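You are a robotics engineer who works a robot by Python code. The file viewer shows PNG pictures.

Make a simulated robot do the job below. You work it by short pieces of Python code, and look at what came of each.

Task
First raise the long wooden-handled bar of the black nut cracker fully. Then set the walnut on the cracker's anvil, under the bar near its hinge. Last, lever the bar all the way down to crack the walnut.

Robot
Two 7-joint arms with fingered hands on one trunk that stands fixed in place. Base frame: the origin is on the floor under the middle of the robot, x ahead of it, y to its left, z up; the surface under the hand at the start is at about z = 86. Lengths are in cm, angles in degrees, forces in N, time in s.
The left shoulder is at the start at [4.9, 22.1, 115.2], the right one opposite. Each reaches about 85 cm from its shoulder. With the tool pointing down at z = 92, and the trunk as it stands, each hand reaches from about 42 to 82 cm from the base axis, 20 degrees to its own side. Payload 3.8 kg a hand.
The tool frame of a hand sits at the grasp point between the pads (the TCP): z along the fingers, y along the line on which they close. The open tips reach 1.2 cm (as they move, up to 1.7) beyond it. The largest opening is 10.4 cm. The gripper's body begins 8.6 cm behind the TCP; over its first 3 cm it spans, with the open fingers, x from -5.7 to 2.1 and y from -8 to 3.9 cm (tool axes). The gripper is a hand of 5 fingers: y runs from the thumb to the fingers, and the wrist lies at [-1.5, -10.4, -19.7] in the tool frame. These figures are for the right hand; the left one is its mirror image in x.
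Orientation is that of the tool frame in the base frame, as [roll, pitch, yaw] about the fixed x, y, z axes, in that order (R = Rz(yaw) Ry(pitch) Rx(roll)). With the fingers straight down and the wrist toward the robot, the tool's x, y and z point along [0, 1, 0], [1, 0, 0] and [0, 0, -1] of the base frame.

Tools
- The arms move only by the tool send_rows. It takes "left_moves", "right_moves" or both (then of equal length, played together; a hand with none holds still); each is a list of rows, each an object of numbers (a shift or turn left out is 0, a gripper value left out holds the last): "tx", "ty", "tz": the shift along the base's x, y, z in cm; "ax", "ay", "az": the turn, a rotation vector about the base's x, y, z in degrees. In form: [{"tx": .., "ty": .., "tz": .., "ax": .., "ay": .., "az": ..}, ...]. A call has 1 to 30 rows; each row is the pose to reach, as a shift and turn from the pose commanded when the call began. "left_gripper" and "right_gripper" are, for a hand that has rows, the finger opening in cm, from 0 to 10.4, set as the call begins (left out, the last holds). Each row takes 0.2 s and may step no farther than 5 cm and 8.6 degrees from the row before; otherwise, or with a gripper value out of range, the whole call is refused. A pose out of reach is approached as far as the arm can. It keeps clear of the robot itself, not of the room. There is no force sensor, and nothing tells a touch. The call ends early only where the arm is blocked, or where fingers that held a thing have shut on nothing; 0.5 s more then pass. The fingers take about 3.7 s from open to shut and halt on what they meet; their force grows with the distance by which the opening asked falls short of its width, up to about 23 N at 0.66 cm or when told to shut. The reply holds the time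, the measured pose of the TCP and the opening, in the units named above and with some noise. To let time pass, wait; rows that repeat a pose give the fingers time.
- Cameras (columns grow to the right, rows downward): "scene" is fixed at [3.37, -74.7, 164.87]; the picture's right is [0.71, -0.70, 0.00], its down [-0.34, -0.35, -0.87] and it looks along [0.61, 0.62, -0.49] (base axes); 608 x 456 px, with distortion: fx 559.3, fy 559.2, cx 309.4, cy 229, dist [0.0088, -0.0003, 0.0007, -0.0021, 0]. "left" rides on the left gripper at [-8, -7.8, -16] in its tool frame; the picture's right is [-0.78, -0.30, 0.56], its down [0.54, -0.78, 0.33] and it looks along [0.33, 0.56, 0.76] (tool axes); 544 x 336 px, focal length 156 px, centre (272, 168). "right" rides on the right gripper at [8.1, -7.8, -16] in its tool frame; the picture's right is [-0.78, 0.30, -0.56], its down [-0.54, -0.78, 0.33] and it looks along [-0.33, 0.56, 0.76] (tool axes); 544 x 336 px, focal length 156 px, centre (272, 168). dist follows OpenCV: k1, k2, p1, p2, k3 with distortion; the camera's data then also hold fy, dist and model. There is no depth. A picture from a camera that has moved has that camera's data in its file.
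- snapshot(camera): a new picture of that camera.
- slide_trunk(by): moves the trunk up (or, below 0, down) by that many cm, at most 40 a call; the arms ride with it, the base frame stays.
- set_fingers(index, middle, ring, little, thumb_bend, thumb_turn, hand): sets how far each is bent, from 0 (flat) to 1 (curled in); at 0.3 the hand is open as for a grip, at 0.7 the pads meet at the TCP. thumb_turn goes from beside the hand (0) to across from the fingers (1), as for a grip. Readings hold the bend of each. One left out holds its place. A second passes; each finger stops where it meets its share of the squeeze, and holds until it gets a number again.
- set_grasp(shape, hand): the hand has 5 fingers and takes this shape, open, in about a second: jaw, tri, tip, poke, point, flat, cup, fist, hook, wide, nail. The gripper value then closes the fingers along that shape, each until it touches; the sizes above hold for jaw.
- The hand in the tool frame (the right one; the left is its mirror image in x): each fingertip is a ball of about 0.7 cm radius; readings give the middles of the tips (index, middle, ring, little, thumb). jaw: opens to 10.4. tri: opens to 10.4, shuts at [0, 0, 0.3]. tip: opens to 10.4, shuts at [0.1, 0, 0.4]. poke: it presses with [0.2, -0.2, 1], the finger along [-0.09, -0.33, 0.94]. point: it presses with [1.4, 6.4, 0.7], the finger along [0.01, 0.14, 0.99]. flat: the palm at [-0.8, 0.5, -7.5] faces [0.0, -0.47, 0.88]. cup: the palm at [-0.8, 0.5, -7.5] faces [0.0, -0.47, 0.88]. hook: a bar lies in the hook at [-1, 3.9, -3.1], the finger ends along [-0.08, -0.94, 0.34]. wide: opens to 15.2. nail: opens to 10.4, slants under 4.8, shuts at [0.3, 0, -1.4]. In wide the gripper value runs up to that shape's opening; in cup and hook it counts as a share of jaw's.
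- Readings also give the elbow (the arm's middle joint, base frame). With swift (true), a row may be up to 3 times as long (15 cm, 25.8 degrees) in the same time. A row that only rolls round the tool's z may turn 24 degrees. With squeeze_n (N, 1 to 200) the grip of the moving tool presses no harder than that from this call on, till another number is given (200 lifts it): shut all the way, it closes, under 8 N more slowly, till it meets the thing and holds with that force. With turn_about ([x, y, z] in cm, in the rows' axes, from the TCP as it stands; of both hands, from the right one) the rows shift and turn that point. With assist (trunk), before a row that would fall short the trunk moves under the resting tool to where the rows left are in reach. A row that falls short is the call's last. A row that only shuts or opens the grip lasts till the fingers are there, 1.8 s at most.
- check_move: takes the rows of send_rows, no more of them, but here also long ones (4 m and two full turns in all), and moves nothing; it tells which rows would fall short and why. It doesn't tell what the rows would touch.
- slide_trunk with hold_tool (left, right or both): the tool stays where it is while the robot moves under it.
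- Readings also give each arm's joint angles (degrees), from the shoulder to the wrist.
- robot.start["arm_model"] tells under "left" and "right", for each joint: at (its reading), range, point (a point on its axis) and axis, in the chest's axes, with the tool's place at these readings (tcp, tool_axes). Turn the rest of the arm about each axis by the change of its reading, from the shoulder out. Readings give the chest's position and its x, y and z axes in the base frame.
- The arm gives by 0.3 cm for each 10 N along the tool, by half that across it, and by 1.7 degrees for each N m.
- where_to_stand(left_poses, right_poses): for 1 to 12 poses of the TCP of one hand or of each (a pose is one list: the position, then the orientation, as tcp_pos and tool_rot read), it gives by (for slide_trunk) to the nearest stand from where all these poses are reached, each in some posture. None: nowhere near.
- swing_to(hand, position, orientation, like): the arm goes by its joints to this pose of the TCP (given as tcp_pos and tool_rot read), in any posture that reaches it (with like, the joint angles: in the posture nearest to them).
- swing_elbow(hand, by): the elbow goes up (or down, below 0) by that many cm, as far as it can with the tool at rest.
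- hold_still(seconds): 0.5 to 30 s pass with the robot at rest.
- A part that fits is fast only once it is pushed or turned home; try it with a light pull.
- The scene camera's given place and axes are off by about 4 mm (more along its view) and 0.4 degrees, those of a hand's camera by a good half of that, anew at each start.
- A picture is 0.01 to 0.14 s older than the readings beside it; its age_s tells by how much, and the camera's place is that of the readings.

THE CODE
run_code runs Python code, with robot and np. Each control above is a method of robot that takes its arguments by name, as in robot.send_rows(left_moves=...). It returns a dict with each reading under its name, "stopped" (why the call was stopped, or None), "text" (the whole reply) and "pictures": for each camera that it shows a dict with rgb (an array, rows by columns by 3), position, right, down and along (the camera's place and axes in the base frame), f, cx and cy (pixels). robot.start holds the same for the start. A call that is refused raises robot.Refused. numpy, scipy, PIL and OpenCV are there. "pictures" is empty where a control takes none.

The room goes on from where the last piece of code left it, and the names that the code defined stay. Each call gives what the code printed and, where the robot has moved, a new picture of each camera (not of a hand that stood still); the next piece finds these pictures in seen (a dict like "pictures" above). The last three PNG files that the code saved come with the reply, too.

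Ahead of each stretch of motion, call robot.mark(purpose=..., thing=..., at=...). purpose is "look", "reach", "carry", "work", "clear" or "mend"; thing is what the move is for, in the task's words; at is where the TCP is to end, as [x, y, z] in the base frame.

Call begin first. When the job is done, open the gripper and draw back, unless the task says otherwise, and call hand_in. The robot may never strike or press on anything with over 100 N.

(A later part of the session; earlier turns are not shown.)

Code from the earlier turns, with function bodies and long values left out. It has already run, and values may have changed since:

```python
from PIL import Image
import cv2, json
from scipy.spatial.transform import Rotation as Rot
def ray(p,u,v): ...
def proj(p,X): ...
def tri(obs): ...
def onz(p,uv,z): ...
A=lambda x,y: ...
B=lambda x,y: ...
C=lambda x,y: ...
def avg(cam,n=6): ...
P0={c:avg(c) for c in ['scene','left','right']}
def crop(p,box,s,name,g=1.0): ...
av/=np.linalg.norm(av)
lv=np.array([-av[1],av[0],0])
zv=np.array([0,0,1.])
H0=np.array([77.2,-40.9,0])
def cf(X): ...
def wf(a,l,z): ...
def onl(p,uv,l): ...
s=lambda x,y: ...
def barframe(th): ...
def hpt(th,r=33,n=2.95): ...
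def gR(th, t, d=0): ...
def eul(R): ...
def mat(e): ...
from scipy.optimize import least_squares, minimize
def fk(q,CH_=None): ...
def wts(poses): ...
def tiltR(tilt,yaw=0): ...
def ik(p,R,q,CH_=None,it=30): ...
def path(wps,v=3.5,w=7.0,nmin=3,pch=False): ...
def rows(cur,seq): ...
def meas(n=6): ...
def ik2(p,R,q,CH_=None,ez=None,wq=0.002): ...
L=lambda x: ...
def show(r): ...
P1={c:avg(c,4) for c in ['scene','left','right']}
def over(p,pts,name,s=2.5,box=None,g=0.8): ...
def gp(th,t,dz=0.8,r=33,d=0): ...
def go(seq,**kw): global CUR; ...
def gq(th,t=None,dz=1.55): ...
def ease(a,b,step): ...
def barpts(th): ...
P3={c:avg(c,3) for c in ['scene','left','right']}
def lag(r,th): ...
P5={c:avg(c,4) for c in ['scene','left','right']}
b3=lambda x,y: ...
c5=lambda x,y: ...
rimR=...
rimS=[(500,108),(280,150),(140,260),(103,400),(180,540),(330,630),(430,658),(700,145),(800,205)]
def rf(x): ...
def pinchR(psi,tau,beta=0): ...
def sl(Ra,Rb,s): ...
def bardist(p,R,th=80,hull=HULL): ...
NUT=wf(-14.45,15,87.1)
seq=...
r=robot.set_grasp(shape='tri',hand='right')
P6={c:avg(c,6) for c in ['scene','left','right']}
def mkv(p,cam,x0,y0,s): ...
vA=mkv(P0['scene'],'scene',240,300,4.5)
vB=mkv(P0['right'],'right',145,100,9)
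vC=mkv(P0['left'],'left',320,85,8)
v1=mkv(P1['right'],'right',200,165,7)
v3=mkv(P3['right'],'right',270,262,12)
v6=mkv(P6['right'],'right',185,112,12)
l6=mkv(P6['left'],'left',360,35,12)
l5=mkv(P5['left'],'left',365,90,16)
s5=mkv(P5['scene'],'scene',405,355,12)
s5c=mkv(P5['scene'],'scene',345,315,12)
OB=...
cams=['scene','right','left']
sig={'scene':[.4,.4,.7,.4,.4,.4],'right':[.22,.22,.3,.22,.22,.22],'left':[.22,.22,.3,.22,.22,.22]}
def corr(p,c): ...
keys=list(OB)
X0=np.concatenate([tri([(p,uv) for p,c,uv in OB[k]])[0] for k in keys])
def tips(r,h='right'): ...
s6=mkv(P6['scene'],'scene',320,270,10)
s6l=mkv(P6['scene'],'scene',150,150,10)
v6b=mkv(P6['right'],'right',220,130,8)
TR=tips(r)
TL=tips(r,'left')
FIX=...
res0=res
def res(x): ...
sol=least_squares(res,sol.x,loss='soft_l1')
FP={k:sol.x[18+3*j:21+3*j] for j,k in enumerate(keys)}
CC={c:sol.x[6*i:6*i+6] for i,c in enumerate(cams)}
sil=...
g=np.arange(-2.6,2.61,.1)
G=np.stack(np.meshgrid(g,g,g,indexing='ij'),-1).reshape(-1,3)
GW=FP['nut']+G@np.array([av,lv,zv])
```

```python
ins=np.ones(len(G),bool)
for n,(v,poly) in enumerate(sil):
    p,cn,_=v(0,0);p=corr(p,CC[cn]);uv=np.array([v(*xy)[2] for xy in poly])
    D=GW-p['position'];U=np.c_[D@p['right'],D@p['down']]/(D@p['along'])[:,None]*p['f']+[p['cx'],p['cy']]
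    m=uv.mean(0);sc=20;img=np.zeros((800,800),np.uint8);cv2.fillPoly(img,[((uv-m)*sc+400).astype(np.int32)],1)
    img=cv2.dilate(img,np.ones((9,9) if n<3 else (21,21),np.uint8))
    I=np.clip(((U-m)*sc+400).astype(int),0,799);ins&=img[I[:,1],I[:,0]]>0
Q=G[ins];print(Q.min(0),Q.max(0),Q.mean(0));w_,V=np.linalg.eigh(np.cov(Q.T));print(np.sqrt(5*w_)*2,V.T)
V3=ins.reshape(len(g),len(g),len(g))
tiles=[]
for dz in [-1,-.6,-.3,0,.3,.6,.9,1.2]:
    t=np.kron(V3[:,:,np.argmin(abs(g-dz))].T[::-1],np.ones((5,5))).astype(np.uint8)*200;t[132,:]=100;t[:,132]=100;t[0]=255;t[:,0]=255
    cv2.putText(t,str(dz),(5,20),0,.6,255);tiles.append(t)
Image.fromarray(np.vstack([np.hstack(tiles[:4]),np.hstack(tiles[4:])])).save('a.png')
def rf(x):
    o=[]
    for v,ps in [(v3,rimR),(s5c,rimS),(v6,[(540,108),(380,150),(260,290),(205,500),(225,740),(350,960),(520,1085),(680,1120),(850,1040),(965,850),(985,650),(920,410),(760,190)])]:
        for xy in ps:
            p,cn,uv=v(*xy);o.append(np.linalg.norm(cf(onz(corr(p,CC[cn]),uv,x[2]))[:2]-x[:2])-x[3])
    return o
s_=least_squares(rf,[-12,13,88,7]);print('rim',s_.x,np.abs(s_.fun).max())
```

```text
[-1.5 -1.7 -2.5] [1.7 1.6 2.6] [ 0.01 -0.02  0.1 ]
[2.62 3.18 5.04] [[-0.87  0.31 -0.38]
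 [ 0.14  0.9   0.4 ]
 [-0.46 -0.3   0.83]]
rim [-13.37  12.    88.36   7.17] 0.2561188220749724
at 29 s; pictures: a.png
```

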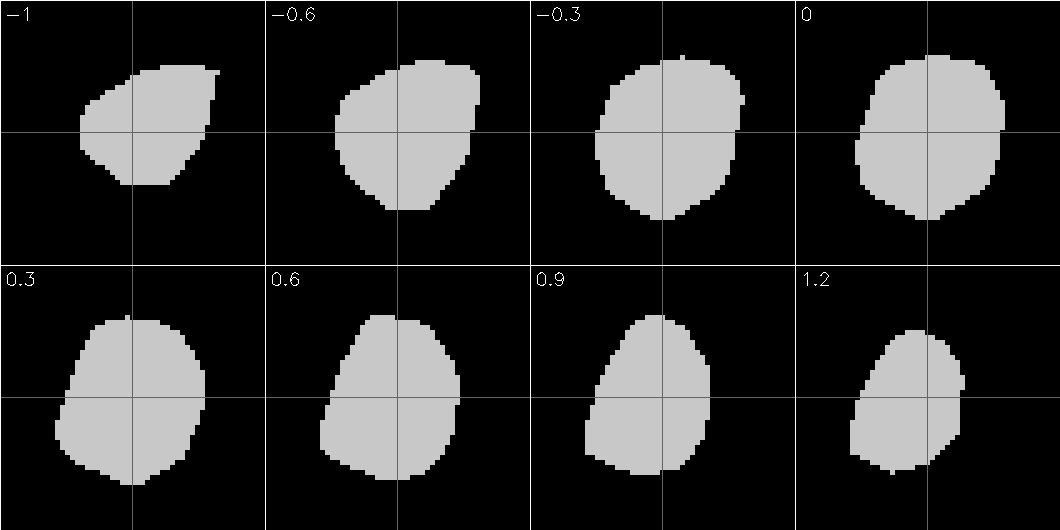

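```python
NUT=FP['nut'].copy();ANV=np.mean([FP[k] for k in ['aFR','aFL','aBL','aBR']],0);print(cf(ANV))
HA,HZ,HL=-0.45,91.35,-0.45
def hpt(th,r=33,n=2.8):
    R,N=barframe(th); return wf(HA,HL,HZ)+r*R+n*N
CUR=(wf(-19,9,96.5),seq[-1][1]);print(eul(CUR[1]))
Rp=pinchR(17,25);pn=NUT-0.2*Rp[:,2]
Ra=pinchR(88,27);pa=wf(-5.8,-0.5,89.6)-0.2*Ra[:,2]
s1=path([CUR,(pn+np.array([0,0,5.]) -0.8*lv-0.6*av,Rp),(pn+np.array([0,0,3.]),Rp)],v=1.6)
s2=[(pn,Rp),(pn+4*zv,Rp),(wf(-11,6,95),sl(Rp,Ra,.5)),(pa+3*zv-1.5*av,Ra),(pa,Ra)]
q=r['right_joint angles']
for p,R in s1+s2:
    q,e,js=ik(p,R,q);print(cf(p),q.round(),round(e,2),cf(js[3]),cf(js[5]))
print(robot.check_move(right_moves=rows(CUR,s1+s2))['text'])
```

```text
[-5.87 -0.53 88.8 ]
[179.28  21.65  64.89]
[-18.72   9.38  96.29] [ 118.   18.  -60.   63.   31. -114.   38.] 0.01 [-34.72 -17.08  98.95] [-30.76  11.38 115.03]
[-18.04  10.28  95.76] [ 119.   15.  -61.   58.   30. -112.   37.] 0.0 [-35.41 -16.09  99.23] [-30.08  12.61 114.46]
[-17.21  11.39  95.  ] [ 120.   12.  -62.   51.   29. -109.   36.] 0.0 [-36.45 -14.76  99.6 ] [-29.25  14.14 113.65]
[-16.47  12.38  94.12] [ 121.    9.  -63.   44.   28. -106.   35.] 0.0 [-37.64 -13.41  99.93] [-28.51  15.53 112.7 ]
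[-15.86  13.19  93.03] [ 121.    5.  -64.   36.   27. -103.   35.] 0.0 [-38.91 -12.11 100.16] [-27.9   16.75 111.55]
[-15.47  13.71  91.93] [ 121.    4.  -64.   33.   27. -101.   34.] 0.0 [-39.48 -11.51  99.98] [-27.51  17.32 110.44]
[-15.27  13.98  91.18] [ 120.    3.  -64.   32.   27. -100.   35.] 0.01 [-39.68 -11.26  99.75] [-27.31  17.58 109.69]
[-15.19  14.09  90.87] [120.   3. -64.  31.  27. -99.  35.] 0.0 [-39.79 -11.14  99.67] [-27.22  17.7  109.38]
[-15.19  14.09  87.87] [ 116.    5.  -65.   37.   26. -100.   38.] 0.01 [-38.6  -11.93  97.61] [-27.23  17.7  106.38]
[-15.19  14.09  91.87] [122.   1. -64.  28.  27. -99.  34.] 0.02 [-40.34 -10.83 100.41] [-27.23  17.68 110.38]
[-11.   6.  95.] [109.  32. -49.  73.  37. -96.   4.] 0.0 [-31.27 -24.02  94.92] [-23.22   2.07 113.32]
[-7.39 -0.5  92.78] [ 99.  50. -38.  79.  65. -83. -36.] 0.0 [-30.17 -33.15  92.06] [-15.37 -10.67 111.03]
[-5.89 -0.5  89.78] [ 95.  50. -38.  77.  65. -79. -38.] 0.0 [-30.31 -33.54  90.97] [-13.87 -10.67 108.03]
every row is in reach
right fingertips at the last pose, as now bent (base frame): [[76.4, -32.7, 89.1], [77.6, -33.8, 89.8], [71.9, -37.5, 95.7], [72.5, -38.2, 96.5], [68.4, -41.2, 89.6]]
at 29 s; pictures: scene
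```

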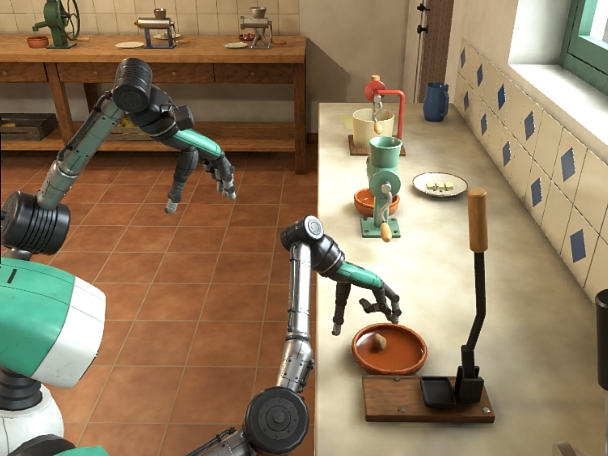

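```python
robot.mark(purpose='reach',thing='walnut',at=L(pn))
r=robot.swing_elbow(hand='right',by=5);show(r)
r=go(s1,right_gripper=4.8)
P7={c:corr(avg(c,4),CC[c]) for c in ['scene','right']}
over(P7['right'],[NUT]+tips(r),'a.png',10,(215,135,325,245),0.6)
over(P7['scene'],[NUT]+tips(r),'b.png',10,(330,290,440,385),0.6)
```

```text
stopped None t 30.3 cf [-18.97   9.03  96.47] rot [179.4, 21.7, 64.9] w 9.79 
 q [130.1, 22.5, -80.9, 64.2, 52.5, -108.2, 46.3] elbow [-34.24 -19.72 103.51] 
 tips [[0.93, 5.68, 0.39], [-0.91, 5.94, 0.3], [-2.5, -0.66, -5.47], [-3.56, -0.78, -6.16], [0.02, -5.96, 0.21]] [0.31, 0.3, 0.95, 0.96, 0.34, 0.97]
stopped None t 32.5 cf [-15.2   14.18  90.69] rot [-179.9, 25.0, 62.1] w 4.79 
 q [125.7, 3.6, -84.3, 30.1, 47.0, -96.3, 38.5] elbow [-40.02 -11.36 101.32] 
 tips [[0.82, 3.09, 0.36], [-0.92, 3.1, 0.42], [-2.5, -0.66, -5.47], [-3.56, -0.78, -6.16], [0.02, -3.18, 0.28]] [0.51, 0.52, 0.95, 0.96, 0.52, 1.0]
 err alz [-0.01  0.09 -0.18] rot err [-0.03  0.09 -0.08]
at 32 s; pictures: scene, right, a.png, b.png
```

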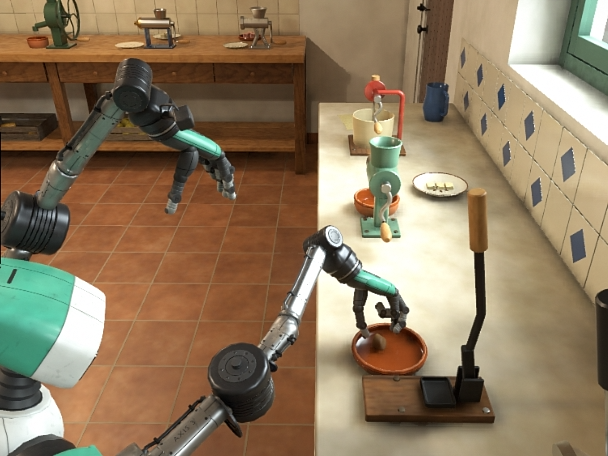

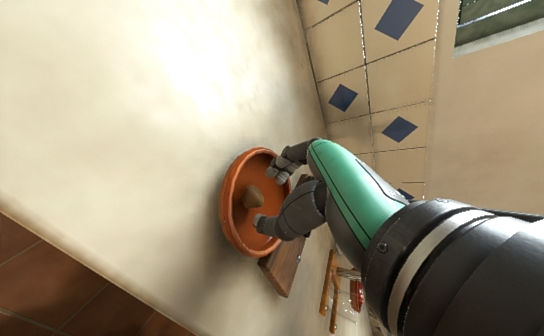

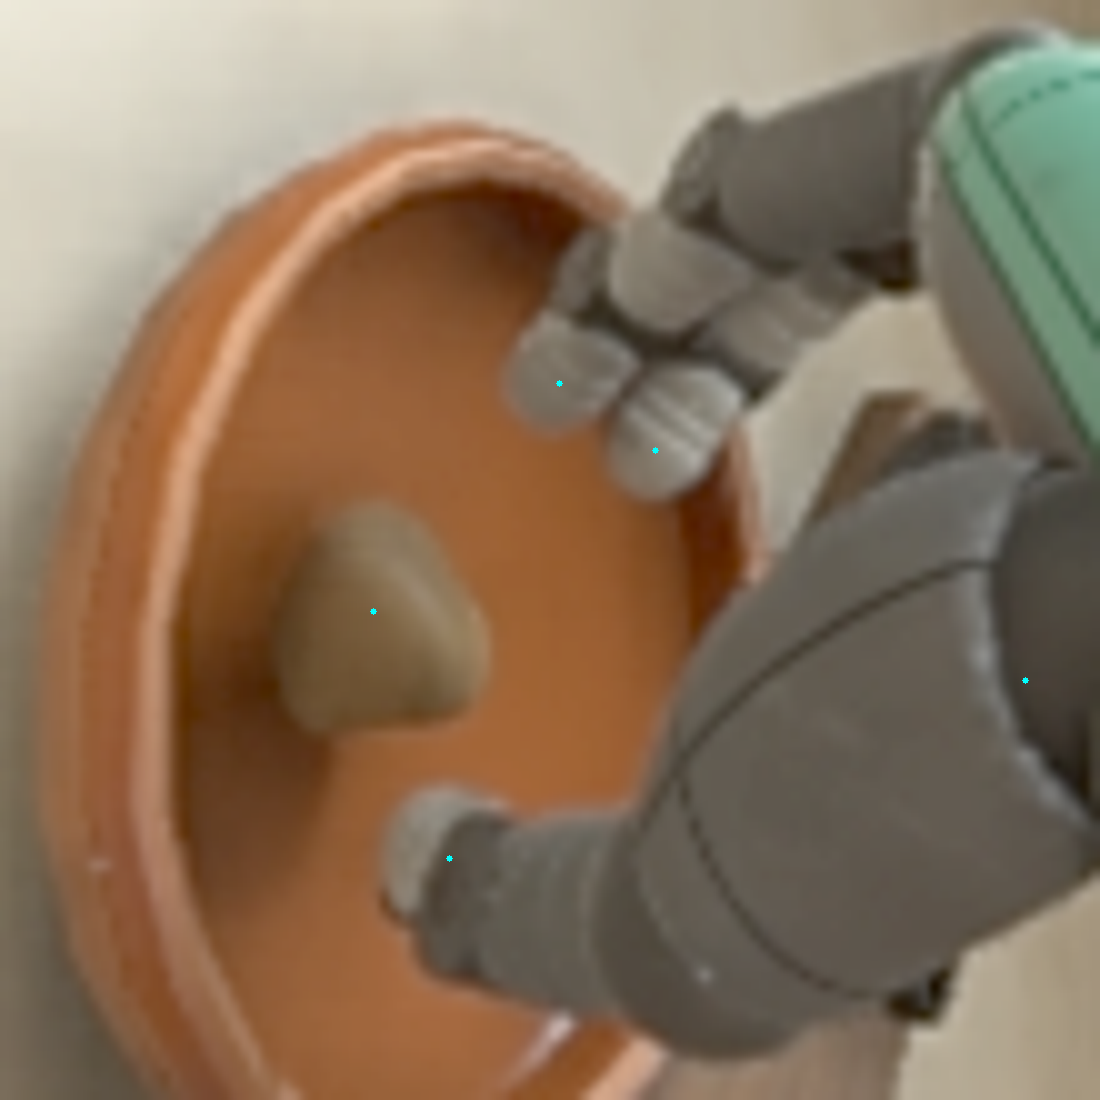

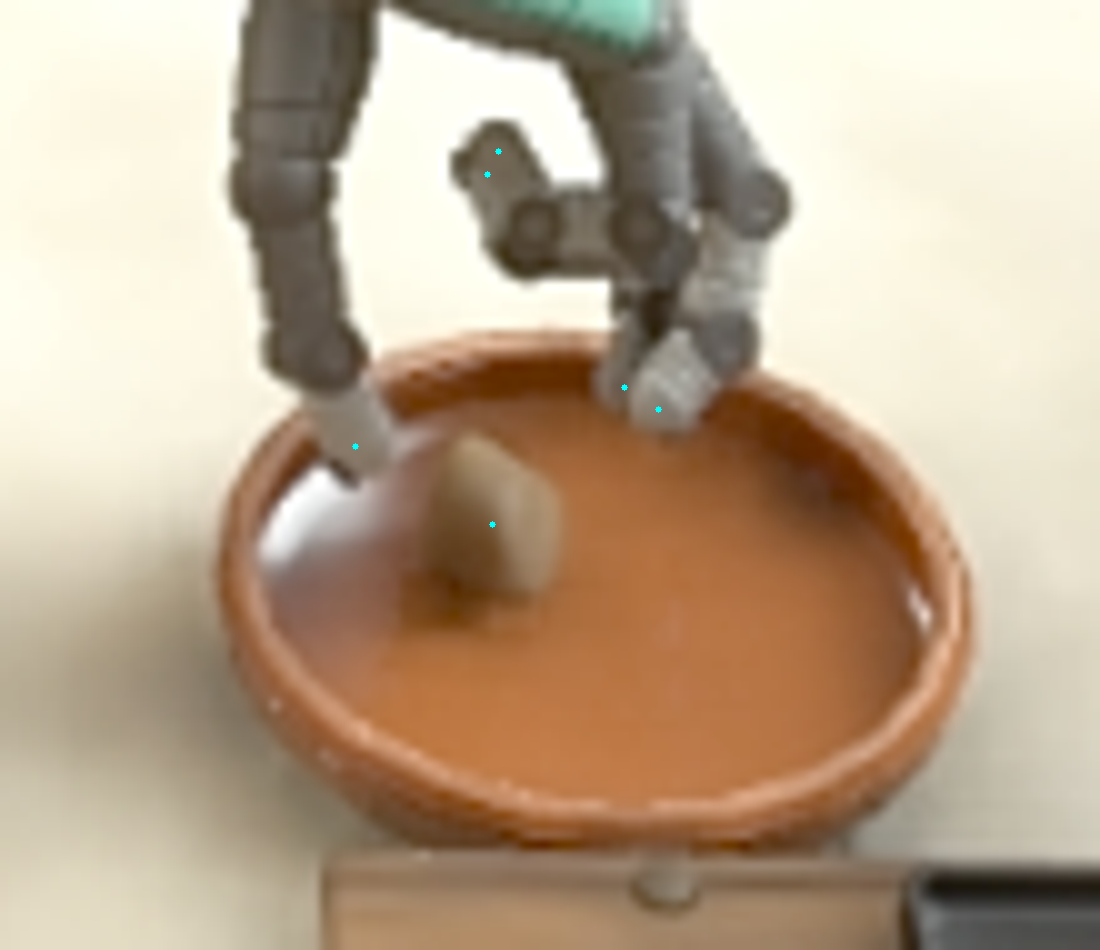

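```python
pn2=pn+0.1*zv-0.12*av-0.15*lv
r=go(path([CUR,(pn2,Rp)],v=1.8),right_gripper=4.3)
r=go([CUR,CUR],right_gripper=0,squeeze_n=7)
P8={c:corr(avg(c,4),CC[c]) for c in ['scene','right']}
over(P8['right'],[NUT]+tips(r),'a.png',10,(225,135,335,245),0.6)
over(P8['scene'],[NUT]+tips(r),'b.png',10,(330,290,440,385),0.6)
```

```text
stopped None t 33.9 cf [-15.37  14.15  88.28] rot [179.6, 24.9, 62.1] w 4.26 
 q [122.9, 7.4, -84.2, 37.7, 46.0, -96.8, 42.6] elbow [-38.19 -12.74  99.82] 
 tips [[0.76, 2.8, 0.35], [-0.88, 2.76, 0.36], [-2.5, -0.66, -5.47], [-3.56, -0.78, -6.16], [-0.07, -3.07, 0.26]] [0.54, 0.54, 0.95, 0.96, 0.54, 1.0]
 err alz [-0.05  0.22  0.31] rot err [ 0.2  -0.32  0.13]
stopped None t 36.0 cf [-15.26  14.03  88.19] rot [179.6, 24.9, 62.0] w 2.3 
 q [122.9, 7.5, -84.2, 37.6, 46.0, -96.9, 42.6] elbow [-38.31 -12.63  99.97] 
 tips [[0.77, 1.98, 0.39], [-0.87, 1.56, 0.29], [-2.55, -0.64, -6.12], [-3.56, -0.71, -6.71], [0.03, -2.02, 0.25]] [0.6, 0.64, 0.99, 1.0, 0.61, 1.0]
 err alz [0.05 0.1  0.22] rot err [ 0.2  -0.32  0.03]
at 36 s; pictures: scene, right, a.png, b.png
```

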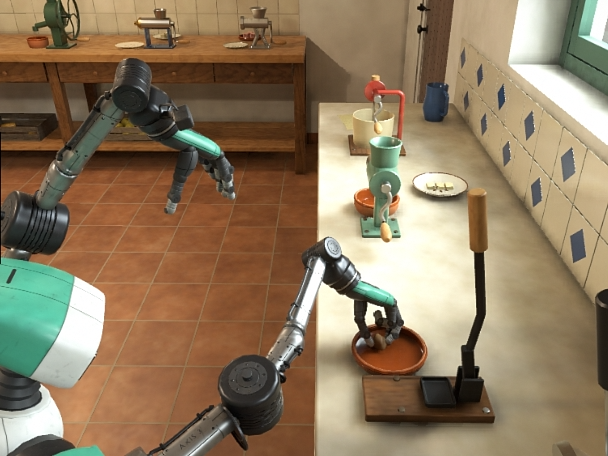

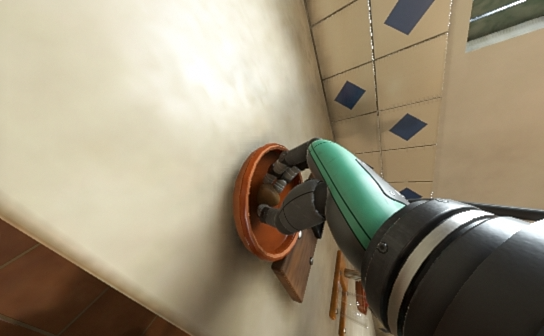

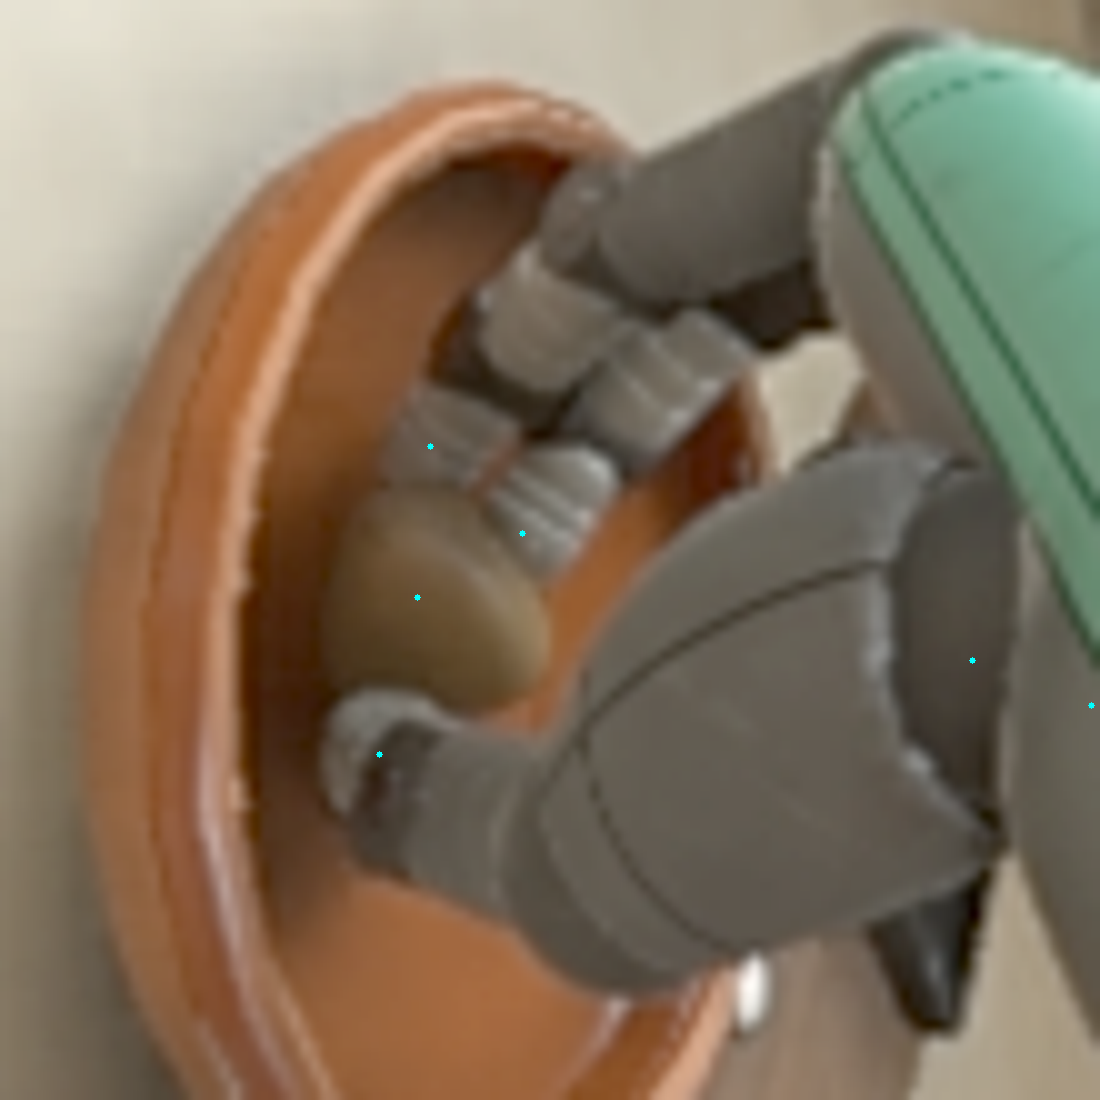

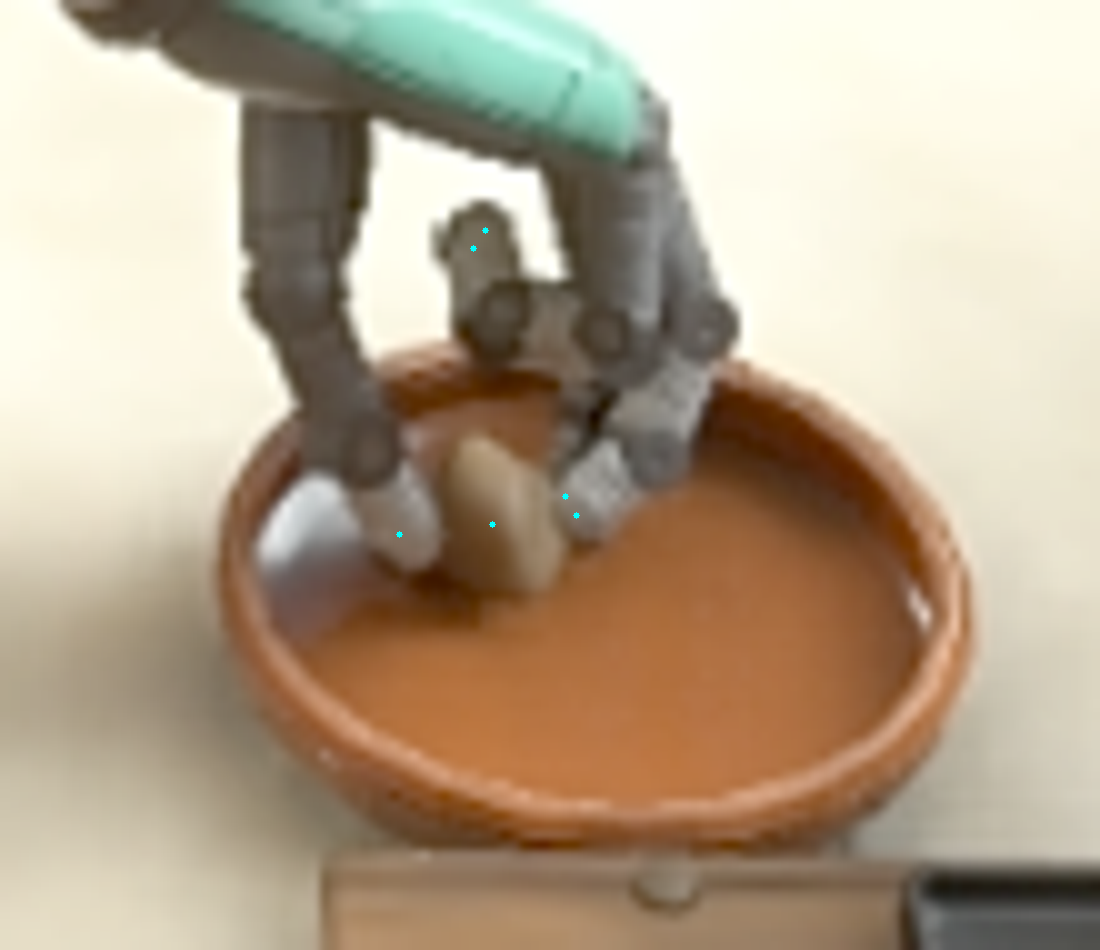

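```python
robot.mark(purpose='carry',thing='walnut',at=L(pa))
r=go([(pn2+h*zv+0.1*h*(av-lv),Rp) for h in [0.4,1.1,2.0,2.8]])
P9={c:corr(avg(c,4),CC[c]) for c in ['scene','right']}
tc=np.array(r['right_tcp_pos'])
over(P9['right'],[tc]+tips(r),'a.png',10,(225,135,335,245),0.6)
over(P9['scene'],[tc]+tips(r),'b.png',10,(330,290,440,385),0.6)
Ra=pinchR(88,26)
s3=path([CUR,(wf(-13,10,93.3),sl(Rp,Ra,.25)),(wf(-9.5,2.5,94),sl(Rp,Ra,.8)),(wf(-7,-0.5,92.3),Ra)],v=2.5,w=6.5)
q=r['right_joint angles']
for p,R in s3:
    q,e,js=ik(p,R,q);print(cf(p),q.round(),round(e,2),cf(js[3]),cf(js[5]))
print(robot.check_move(right_moves=rows(CUR,s3))['text'])
```

```text
stopped None t 37.3 cf [-14.99  13.58  90.74] rot [-179.9, 25.0, 62.2] w 2.16 
 q [126.1, 5.6, -86.4, 33.1, 49.2, -96.5, 39.7] elbow [-38.95 -12.31 101.59] 
 tips [[0.93, 1.96, 0.45], [-0.87, 1.61, 0.43], [-2.48, -0.48, -6.54], [-3.77, -0.62, -6.98], [0.03, -2.02, 0.25]] [0.59, 0.63, 1.0, 1.0, 0.61, 1.0]
 err alz [ 0.04 -0.08 -0.03] rot err [-0.03  0.09  0.02]
[-14.79  13.25  91.07] [126.   9. -86.  38.  50. -97.  39.] 0.0 [-38.01 -13.53 101.68] [-26.95  16.46 109.57]
[-14.21  12.27  91.79] [127.  15. -85.  47.  50. -96.  37.] 0.01 [-36.18 -15.86 101.83] [-26.62  14.49 110.28]
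[-13.51  11.02  92.66] [127.  21. -84.  55.  51. -94.  34.] 0.0 [-34.5  -18.55 101.92] [-26.1   11.93 111.13]
[-12.9    9.8   93.42] [127.  26. -83.  61.  53. -92.  29.] 0.0 [-33.26 -21.02 101.89] [-25.54   9.39 111.87]
[-12.4    8.62  94.01] [127.  31. -82.  66.  55. -90.  24.] 0.0 [-32.31 -23.35 101.72] [-24.95   6.89 112.45]
[-11.96   7.47  94.42] [127.  36. -81.  71.  57. -87.  19.] 0.0 [-31.59 -25.56 101.43] [-24.28   4.44 112.85]
[-11.53   6.33  94.65] [127.  40. -79.  74.  59. -85.  13.] 0.0 [-31.06 -27.66 101.02] [-23.48   2.03 113.07]
[-11.05   5.18  94.69] [126.  44. -78.  77.  62. -82.   7.] 0.0 [-30.69 -29.65 100.52] [-22.5   -0.34 113.09]
[-10.46   4.02  94.52] [125.  48. -77.  79.  66. -79.   0.] 0.0 [-30.46 -31.51  99.95] [-21.29  -2.67 112.91]
[-9.72  2.82 94.13] [124.  51. -75.  80.  70. -76.  -8.] 0.0 [-30.35 -33.22  99.32] [-19.81  -4.96 112.52]
[-8.78  1.56 93.53] [122.  54. -74.  80.  74. -73. -17.] 0.0 [-30.34 -34.73  98.68] [-18.01  -7.22 111.92]
[-7.86  0.48 92.9 ] [121.  56. -73.  79.  79. -71. -25.] 0.0 [-30.38 -35.79  98.15] [-16.29  -9.08 111.29]
[-7.25 -0.21 92.48] [120.  58. -72.  78.  82. -70. -30.] 0.0 [-30.41 -36.33  97.84] [-15.14 -10.23 110.86]
[-7.  -0.5 92.3] [119.  58. -72.  77.  83. -70. -33.] 0.01 [-30.43 -36.53  97.71] [-14.67 -10.69 110.68]
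every row is in reach
right fingertips at the last pose, as now bent (base frame): [[72.9, -34.5, 91.5], [73.7, -35.9, 92.3], [71.1, -36.2, 99.2], [71.6, -36.9, 100.2], [70.5, -37.8, 92.0]]
at 37 s; pictures: scene, right, a.png, b.png
```

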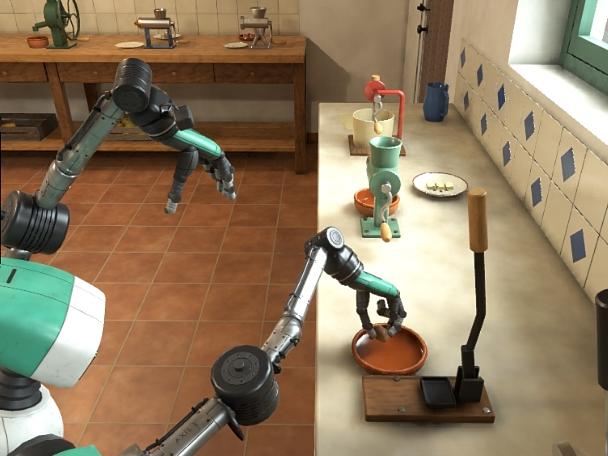

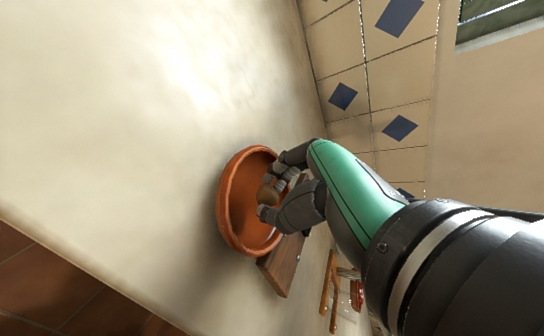

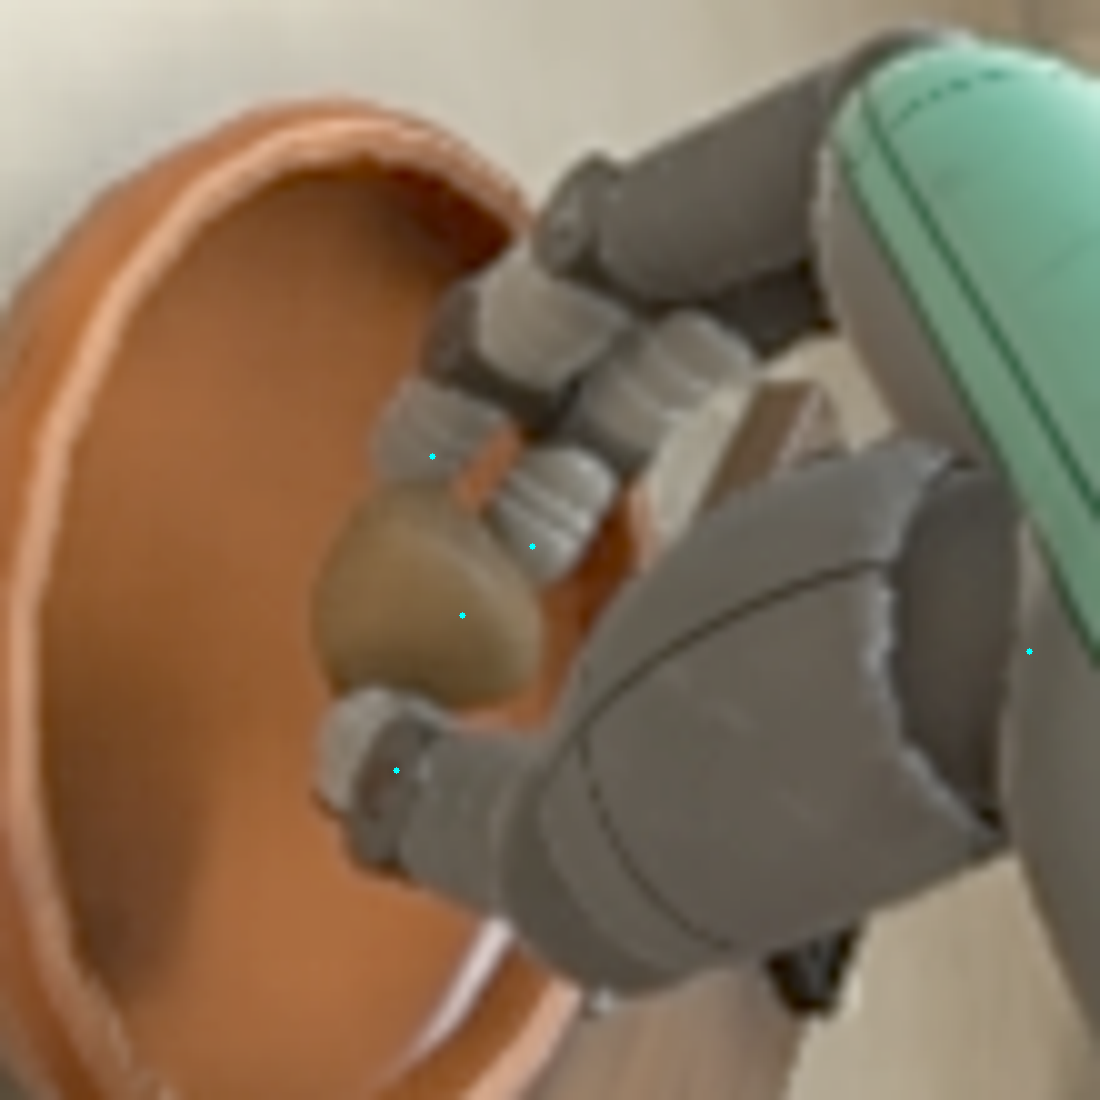

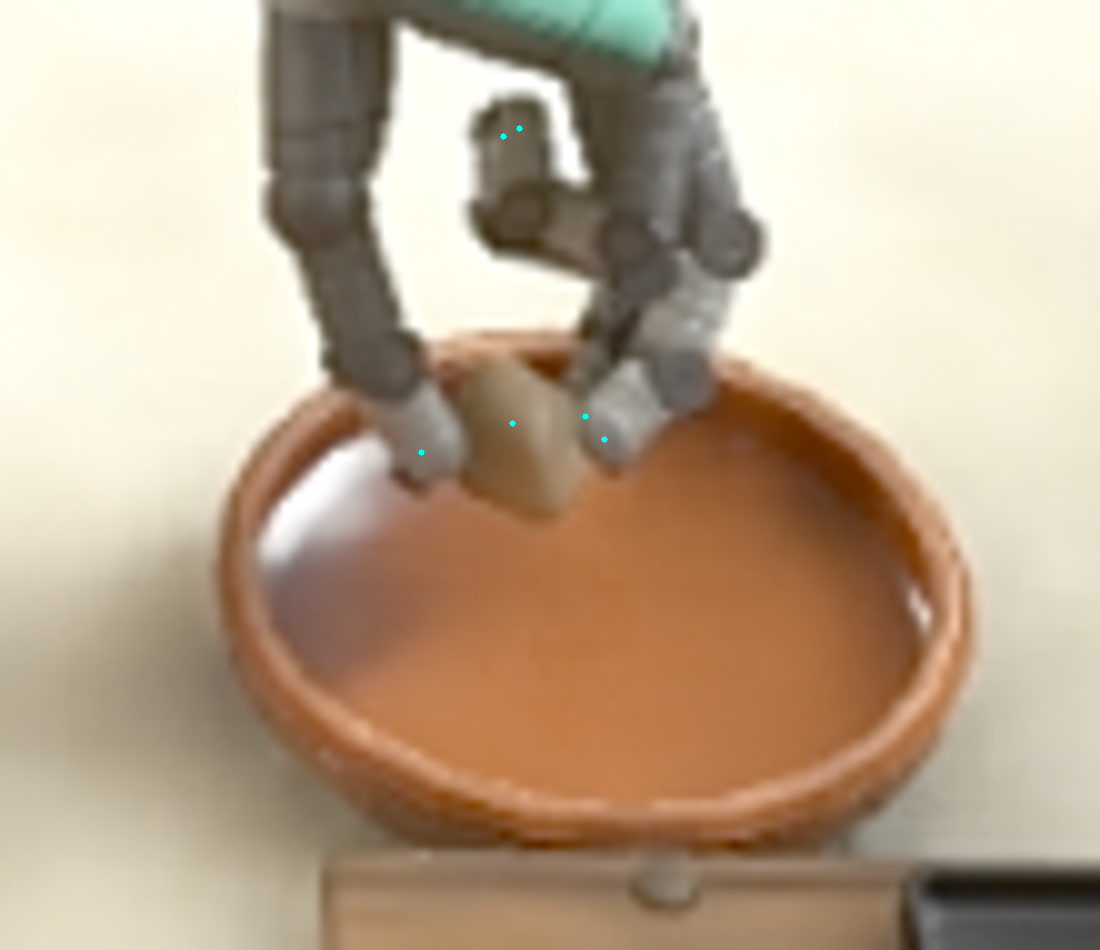

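```python
Ra=pinchR(88,27.5)
s3=path([CUR,(wf(-13,10,93.3),sl(Rp,Ra,.25)),(wf(-9.7,2.5,94),sl(Rp,Ra,.8)),(wf(-7,-0.5,92.0),Ra)],v=2.5,w=6.5)
r=go(s3)
P10={c:corr(avg(c,6),CC[c]) for c in ['scene','right','left']}
tc=np.array(r['right_tcp_pos']);an=[FP[k] for k in ['aFR','aFL','aBL','aBR']]
over(P10['right'],[tc]+tips(r)+an,'a.png',10,(225,135,335,245),0.55)
over(P10['scene'],[tc]+tips(r)+an,'b.png',10,(390,325,505,425),0.55)
over(P10['left'],[tc]+tips(r)+an,'c.png',10,(355,20,455,130),0.55)
```

```text
stopped None t 40.6 cf [-7.16 -0.46 91.91] rot [179.8, 27.4, 132.8] w 2.21 
 q [118.4, 58.8, -71.3, 79.3, 81.5, -68.6, -31.7] elbow [-30.45 -36.81  97.17] 
 tips [[0.82, 1.98, 0.43], [-0.91, 1.66, 0.31], [-2.48, -0.5, -6.37], [-3.77, -0.62, -6.98], [0.12, -2.01, 0.4]] [0.59, 0.63, 1.0, 1.0, 0.61, 1.0]
 err alz [-0.16  0.04 -0.09] rot err [ 0.18  0.09 -0.25]
at 41 s; pictures: scene, right, a.png, b.png, c.png
```

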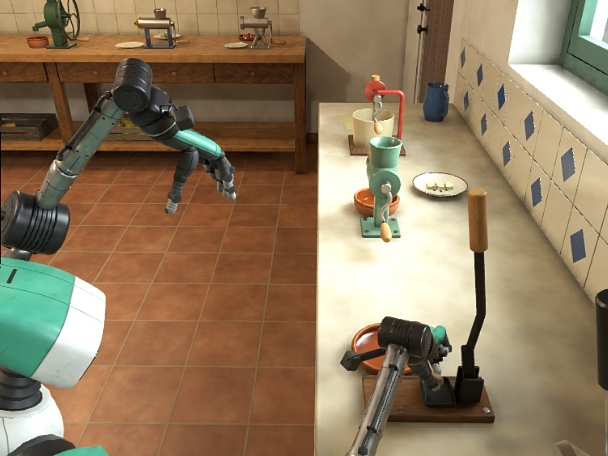

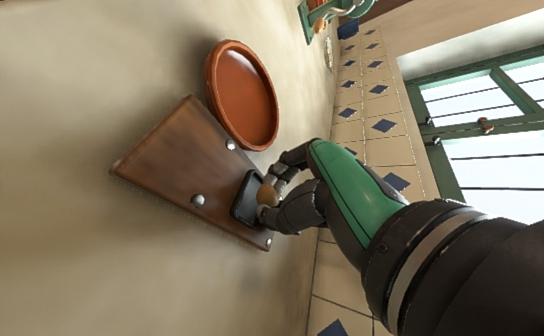

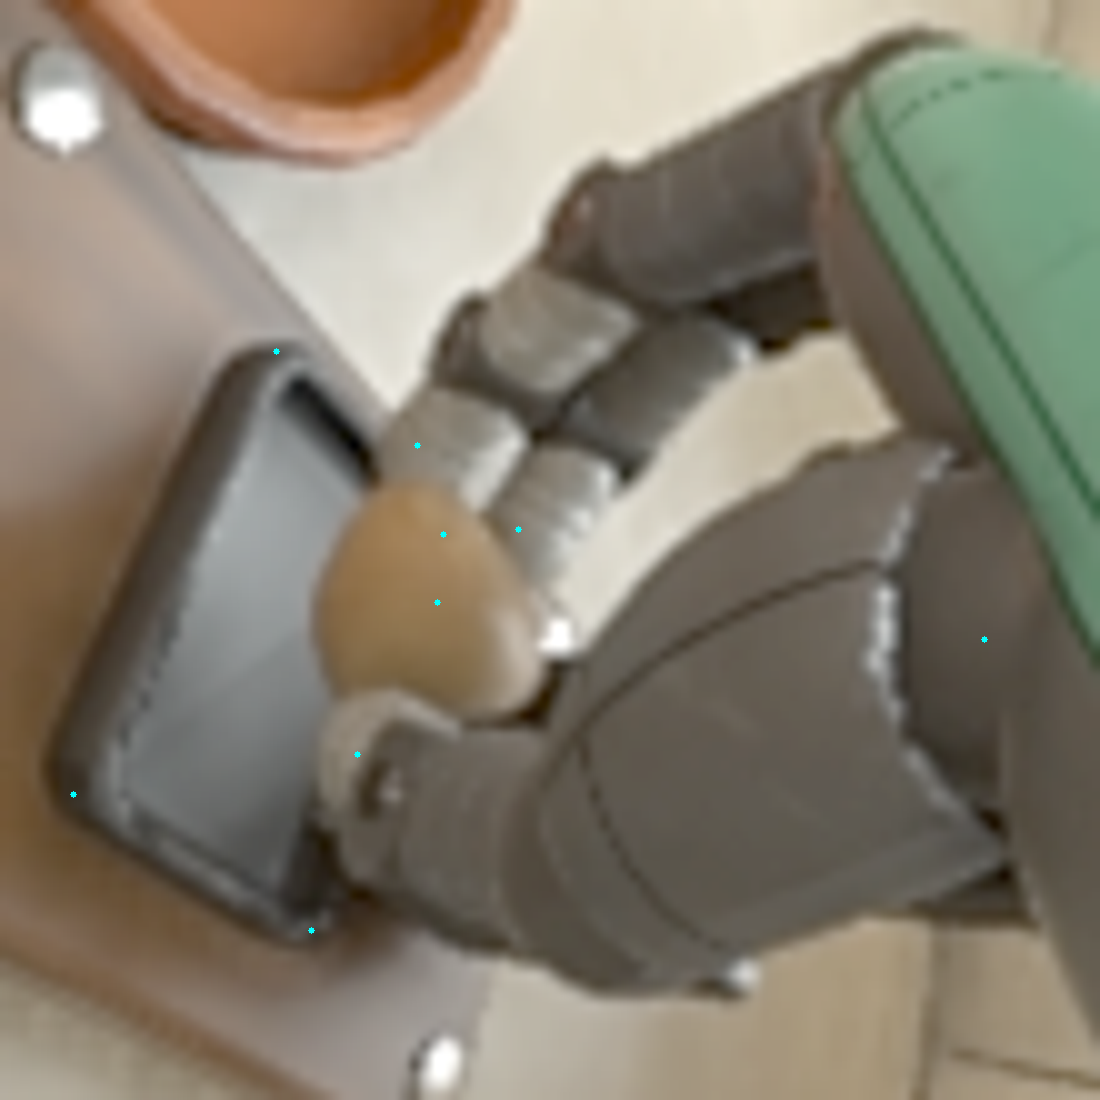

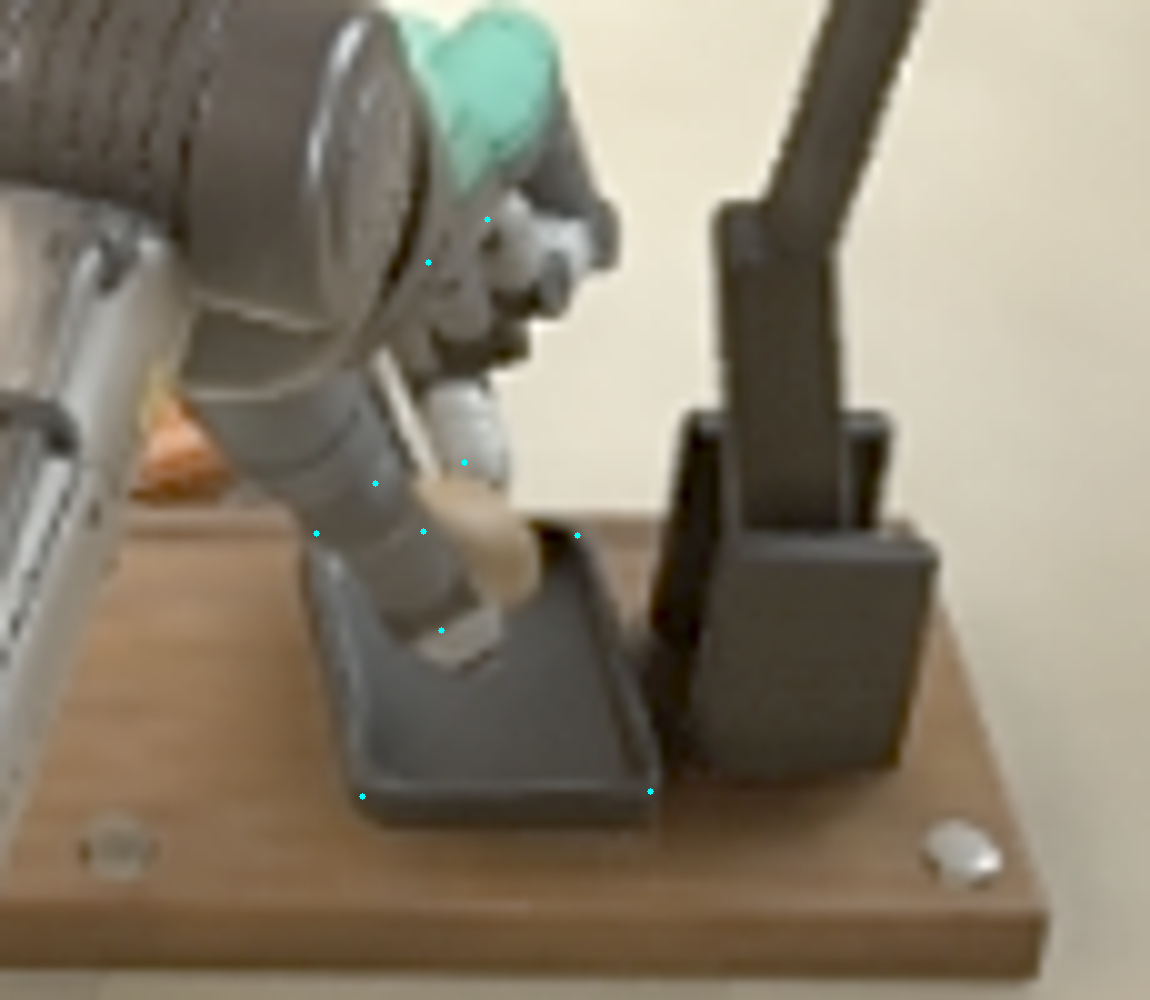

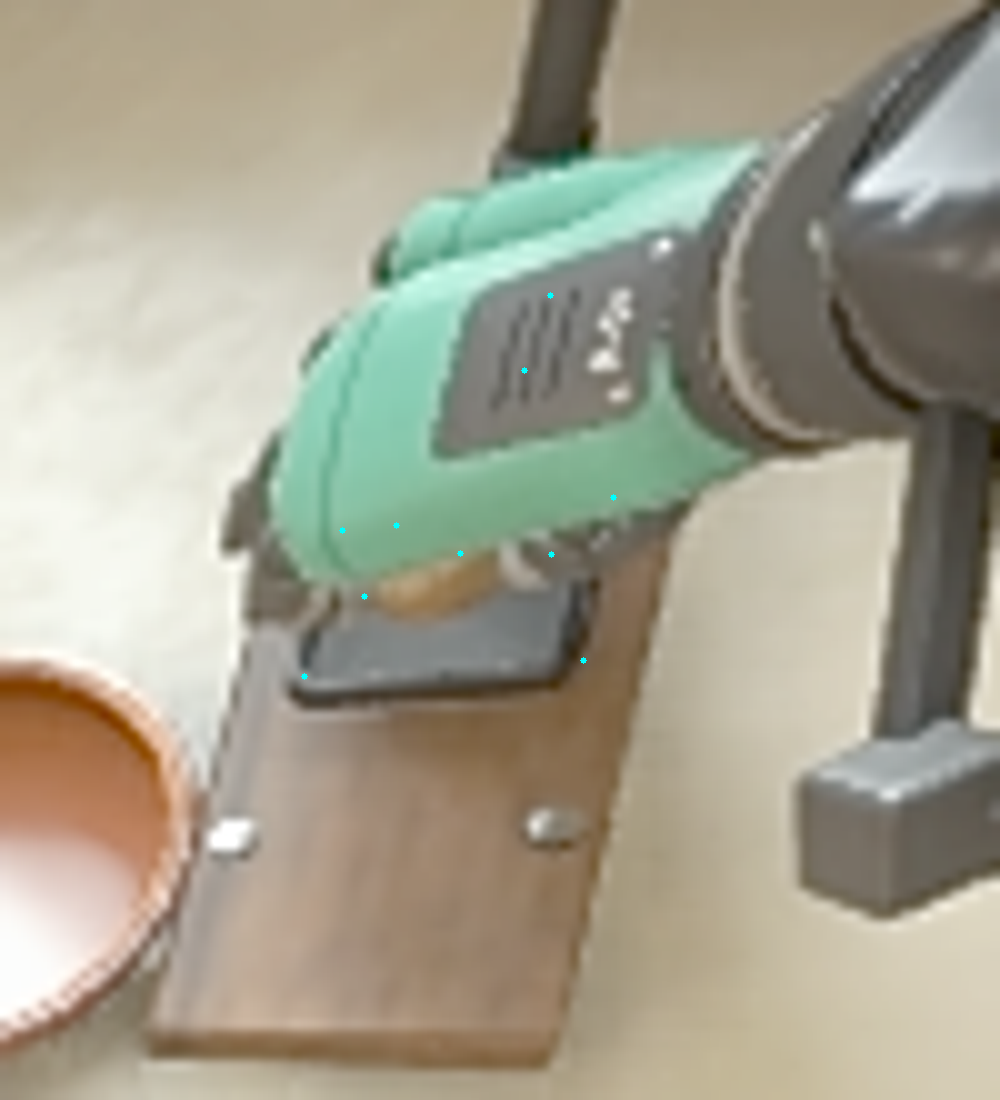

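```python
def o(p,x0,y0,s): return lambda x,y:(p,(x0+x/s-.5,y0+y/s-.5))
r9=o(P9['right'],225,135,10);c9=o(P9['scene'],330,290,10);r10=o(P10['right'],225,135,10);c10=o(P10['scene'],390,325,10)
X,e=tri([r9(428,602),c9(522,440)]);p9=pn2+2.8*zv+.28*(av-lv)-.05*zv
NT=Rp.T@(X-p9);print('nut in tool',NT,e,'world offs at anvil',cf(H0+Ra@NT))
print('floor FL',*map(lambda v:v,(cf(tri([r10(278,405),c10(330,565)])[0]),tri([r10(278,405),c10(330,565)])[1])))
print('rim FL inner',cf(tri([r10(295,372),c10(325,535)])[0]))
for z in [88.1,88.3,88.5]:
    print(z,cf(onz(*r10(278,405),z)),cf(onz(*r10(350,470),z)),cf(onz(*r10(280,895),z)),cf(onz(*r10(200,850),z)),cf(onz(*r10(305,820),z)))
print('rim inner',cf(onz(*r10(300,375),88.8)),cf(onz(*r10(370,445),88.8)),cf(onz(*r10(190,870),88.8)),cf(onz(*r10(170,630),88.8)))
print('screws',cf(onz(*r10(60,100),88.05)),cf(onz(*r10(437,1065),88.05)),cf(onz(*r10(553,635),88.05)))
over(P10['right'],[FP[k] for k in keys if k!='nut'],'a.png',6,(100,80,300,265),0.55)
```

```text
nut in tool [0.17 0.23 0.5 ] [0.05 0.05] world offs at anvil [ 0.09  0.23 -0.52]
floor FL [-8.17  1.82 88.98] [0.1 0.1]
rim FL inner [-8.2   2.36 89.12]
88.1 [-7.18  2.57 88.1 ] [-5.19  2.72 88.1 ] [-3.35 -3.24 88.1 ] [-5.3  -3.34 88.1 ] [-3.37 -2.15 88.1 ]
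88.3 [-7.38  2.42 88.3 ] [-5.42  2.57 88.3 ] [-3.6  -3.31 88.3 ] [-5.53 -3.4  88.3 ] [-3.63 -2.23 88.3 ]
88.5 [-7.58  2.28 88.5 ] [-5.65  2.42 88.5 ] [-3.86 -3.37 88.5 ] [-5.75 -3.46 88.5 ] [-3.88 -2.31 88.5 ]
rim inner [-7.71  2.7  88.8 ] [-5.77  2.79 88.8 ] [-6.14 -3.83 88.8 ] [-8.11 -1.5  88.8 ]
screws [-12.74   3.37  88.05] [ 2.09 -4.09 88.05] [ 1.95  3.58 88.05]
at 41 s; pictures: a.png
```

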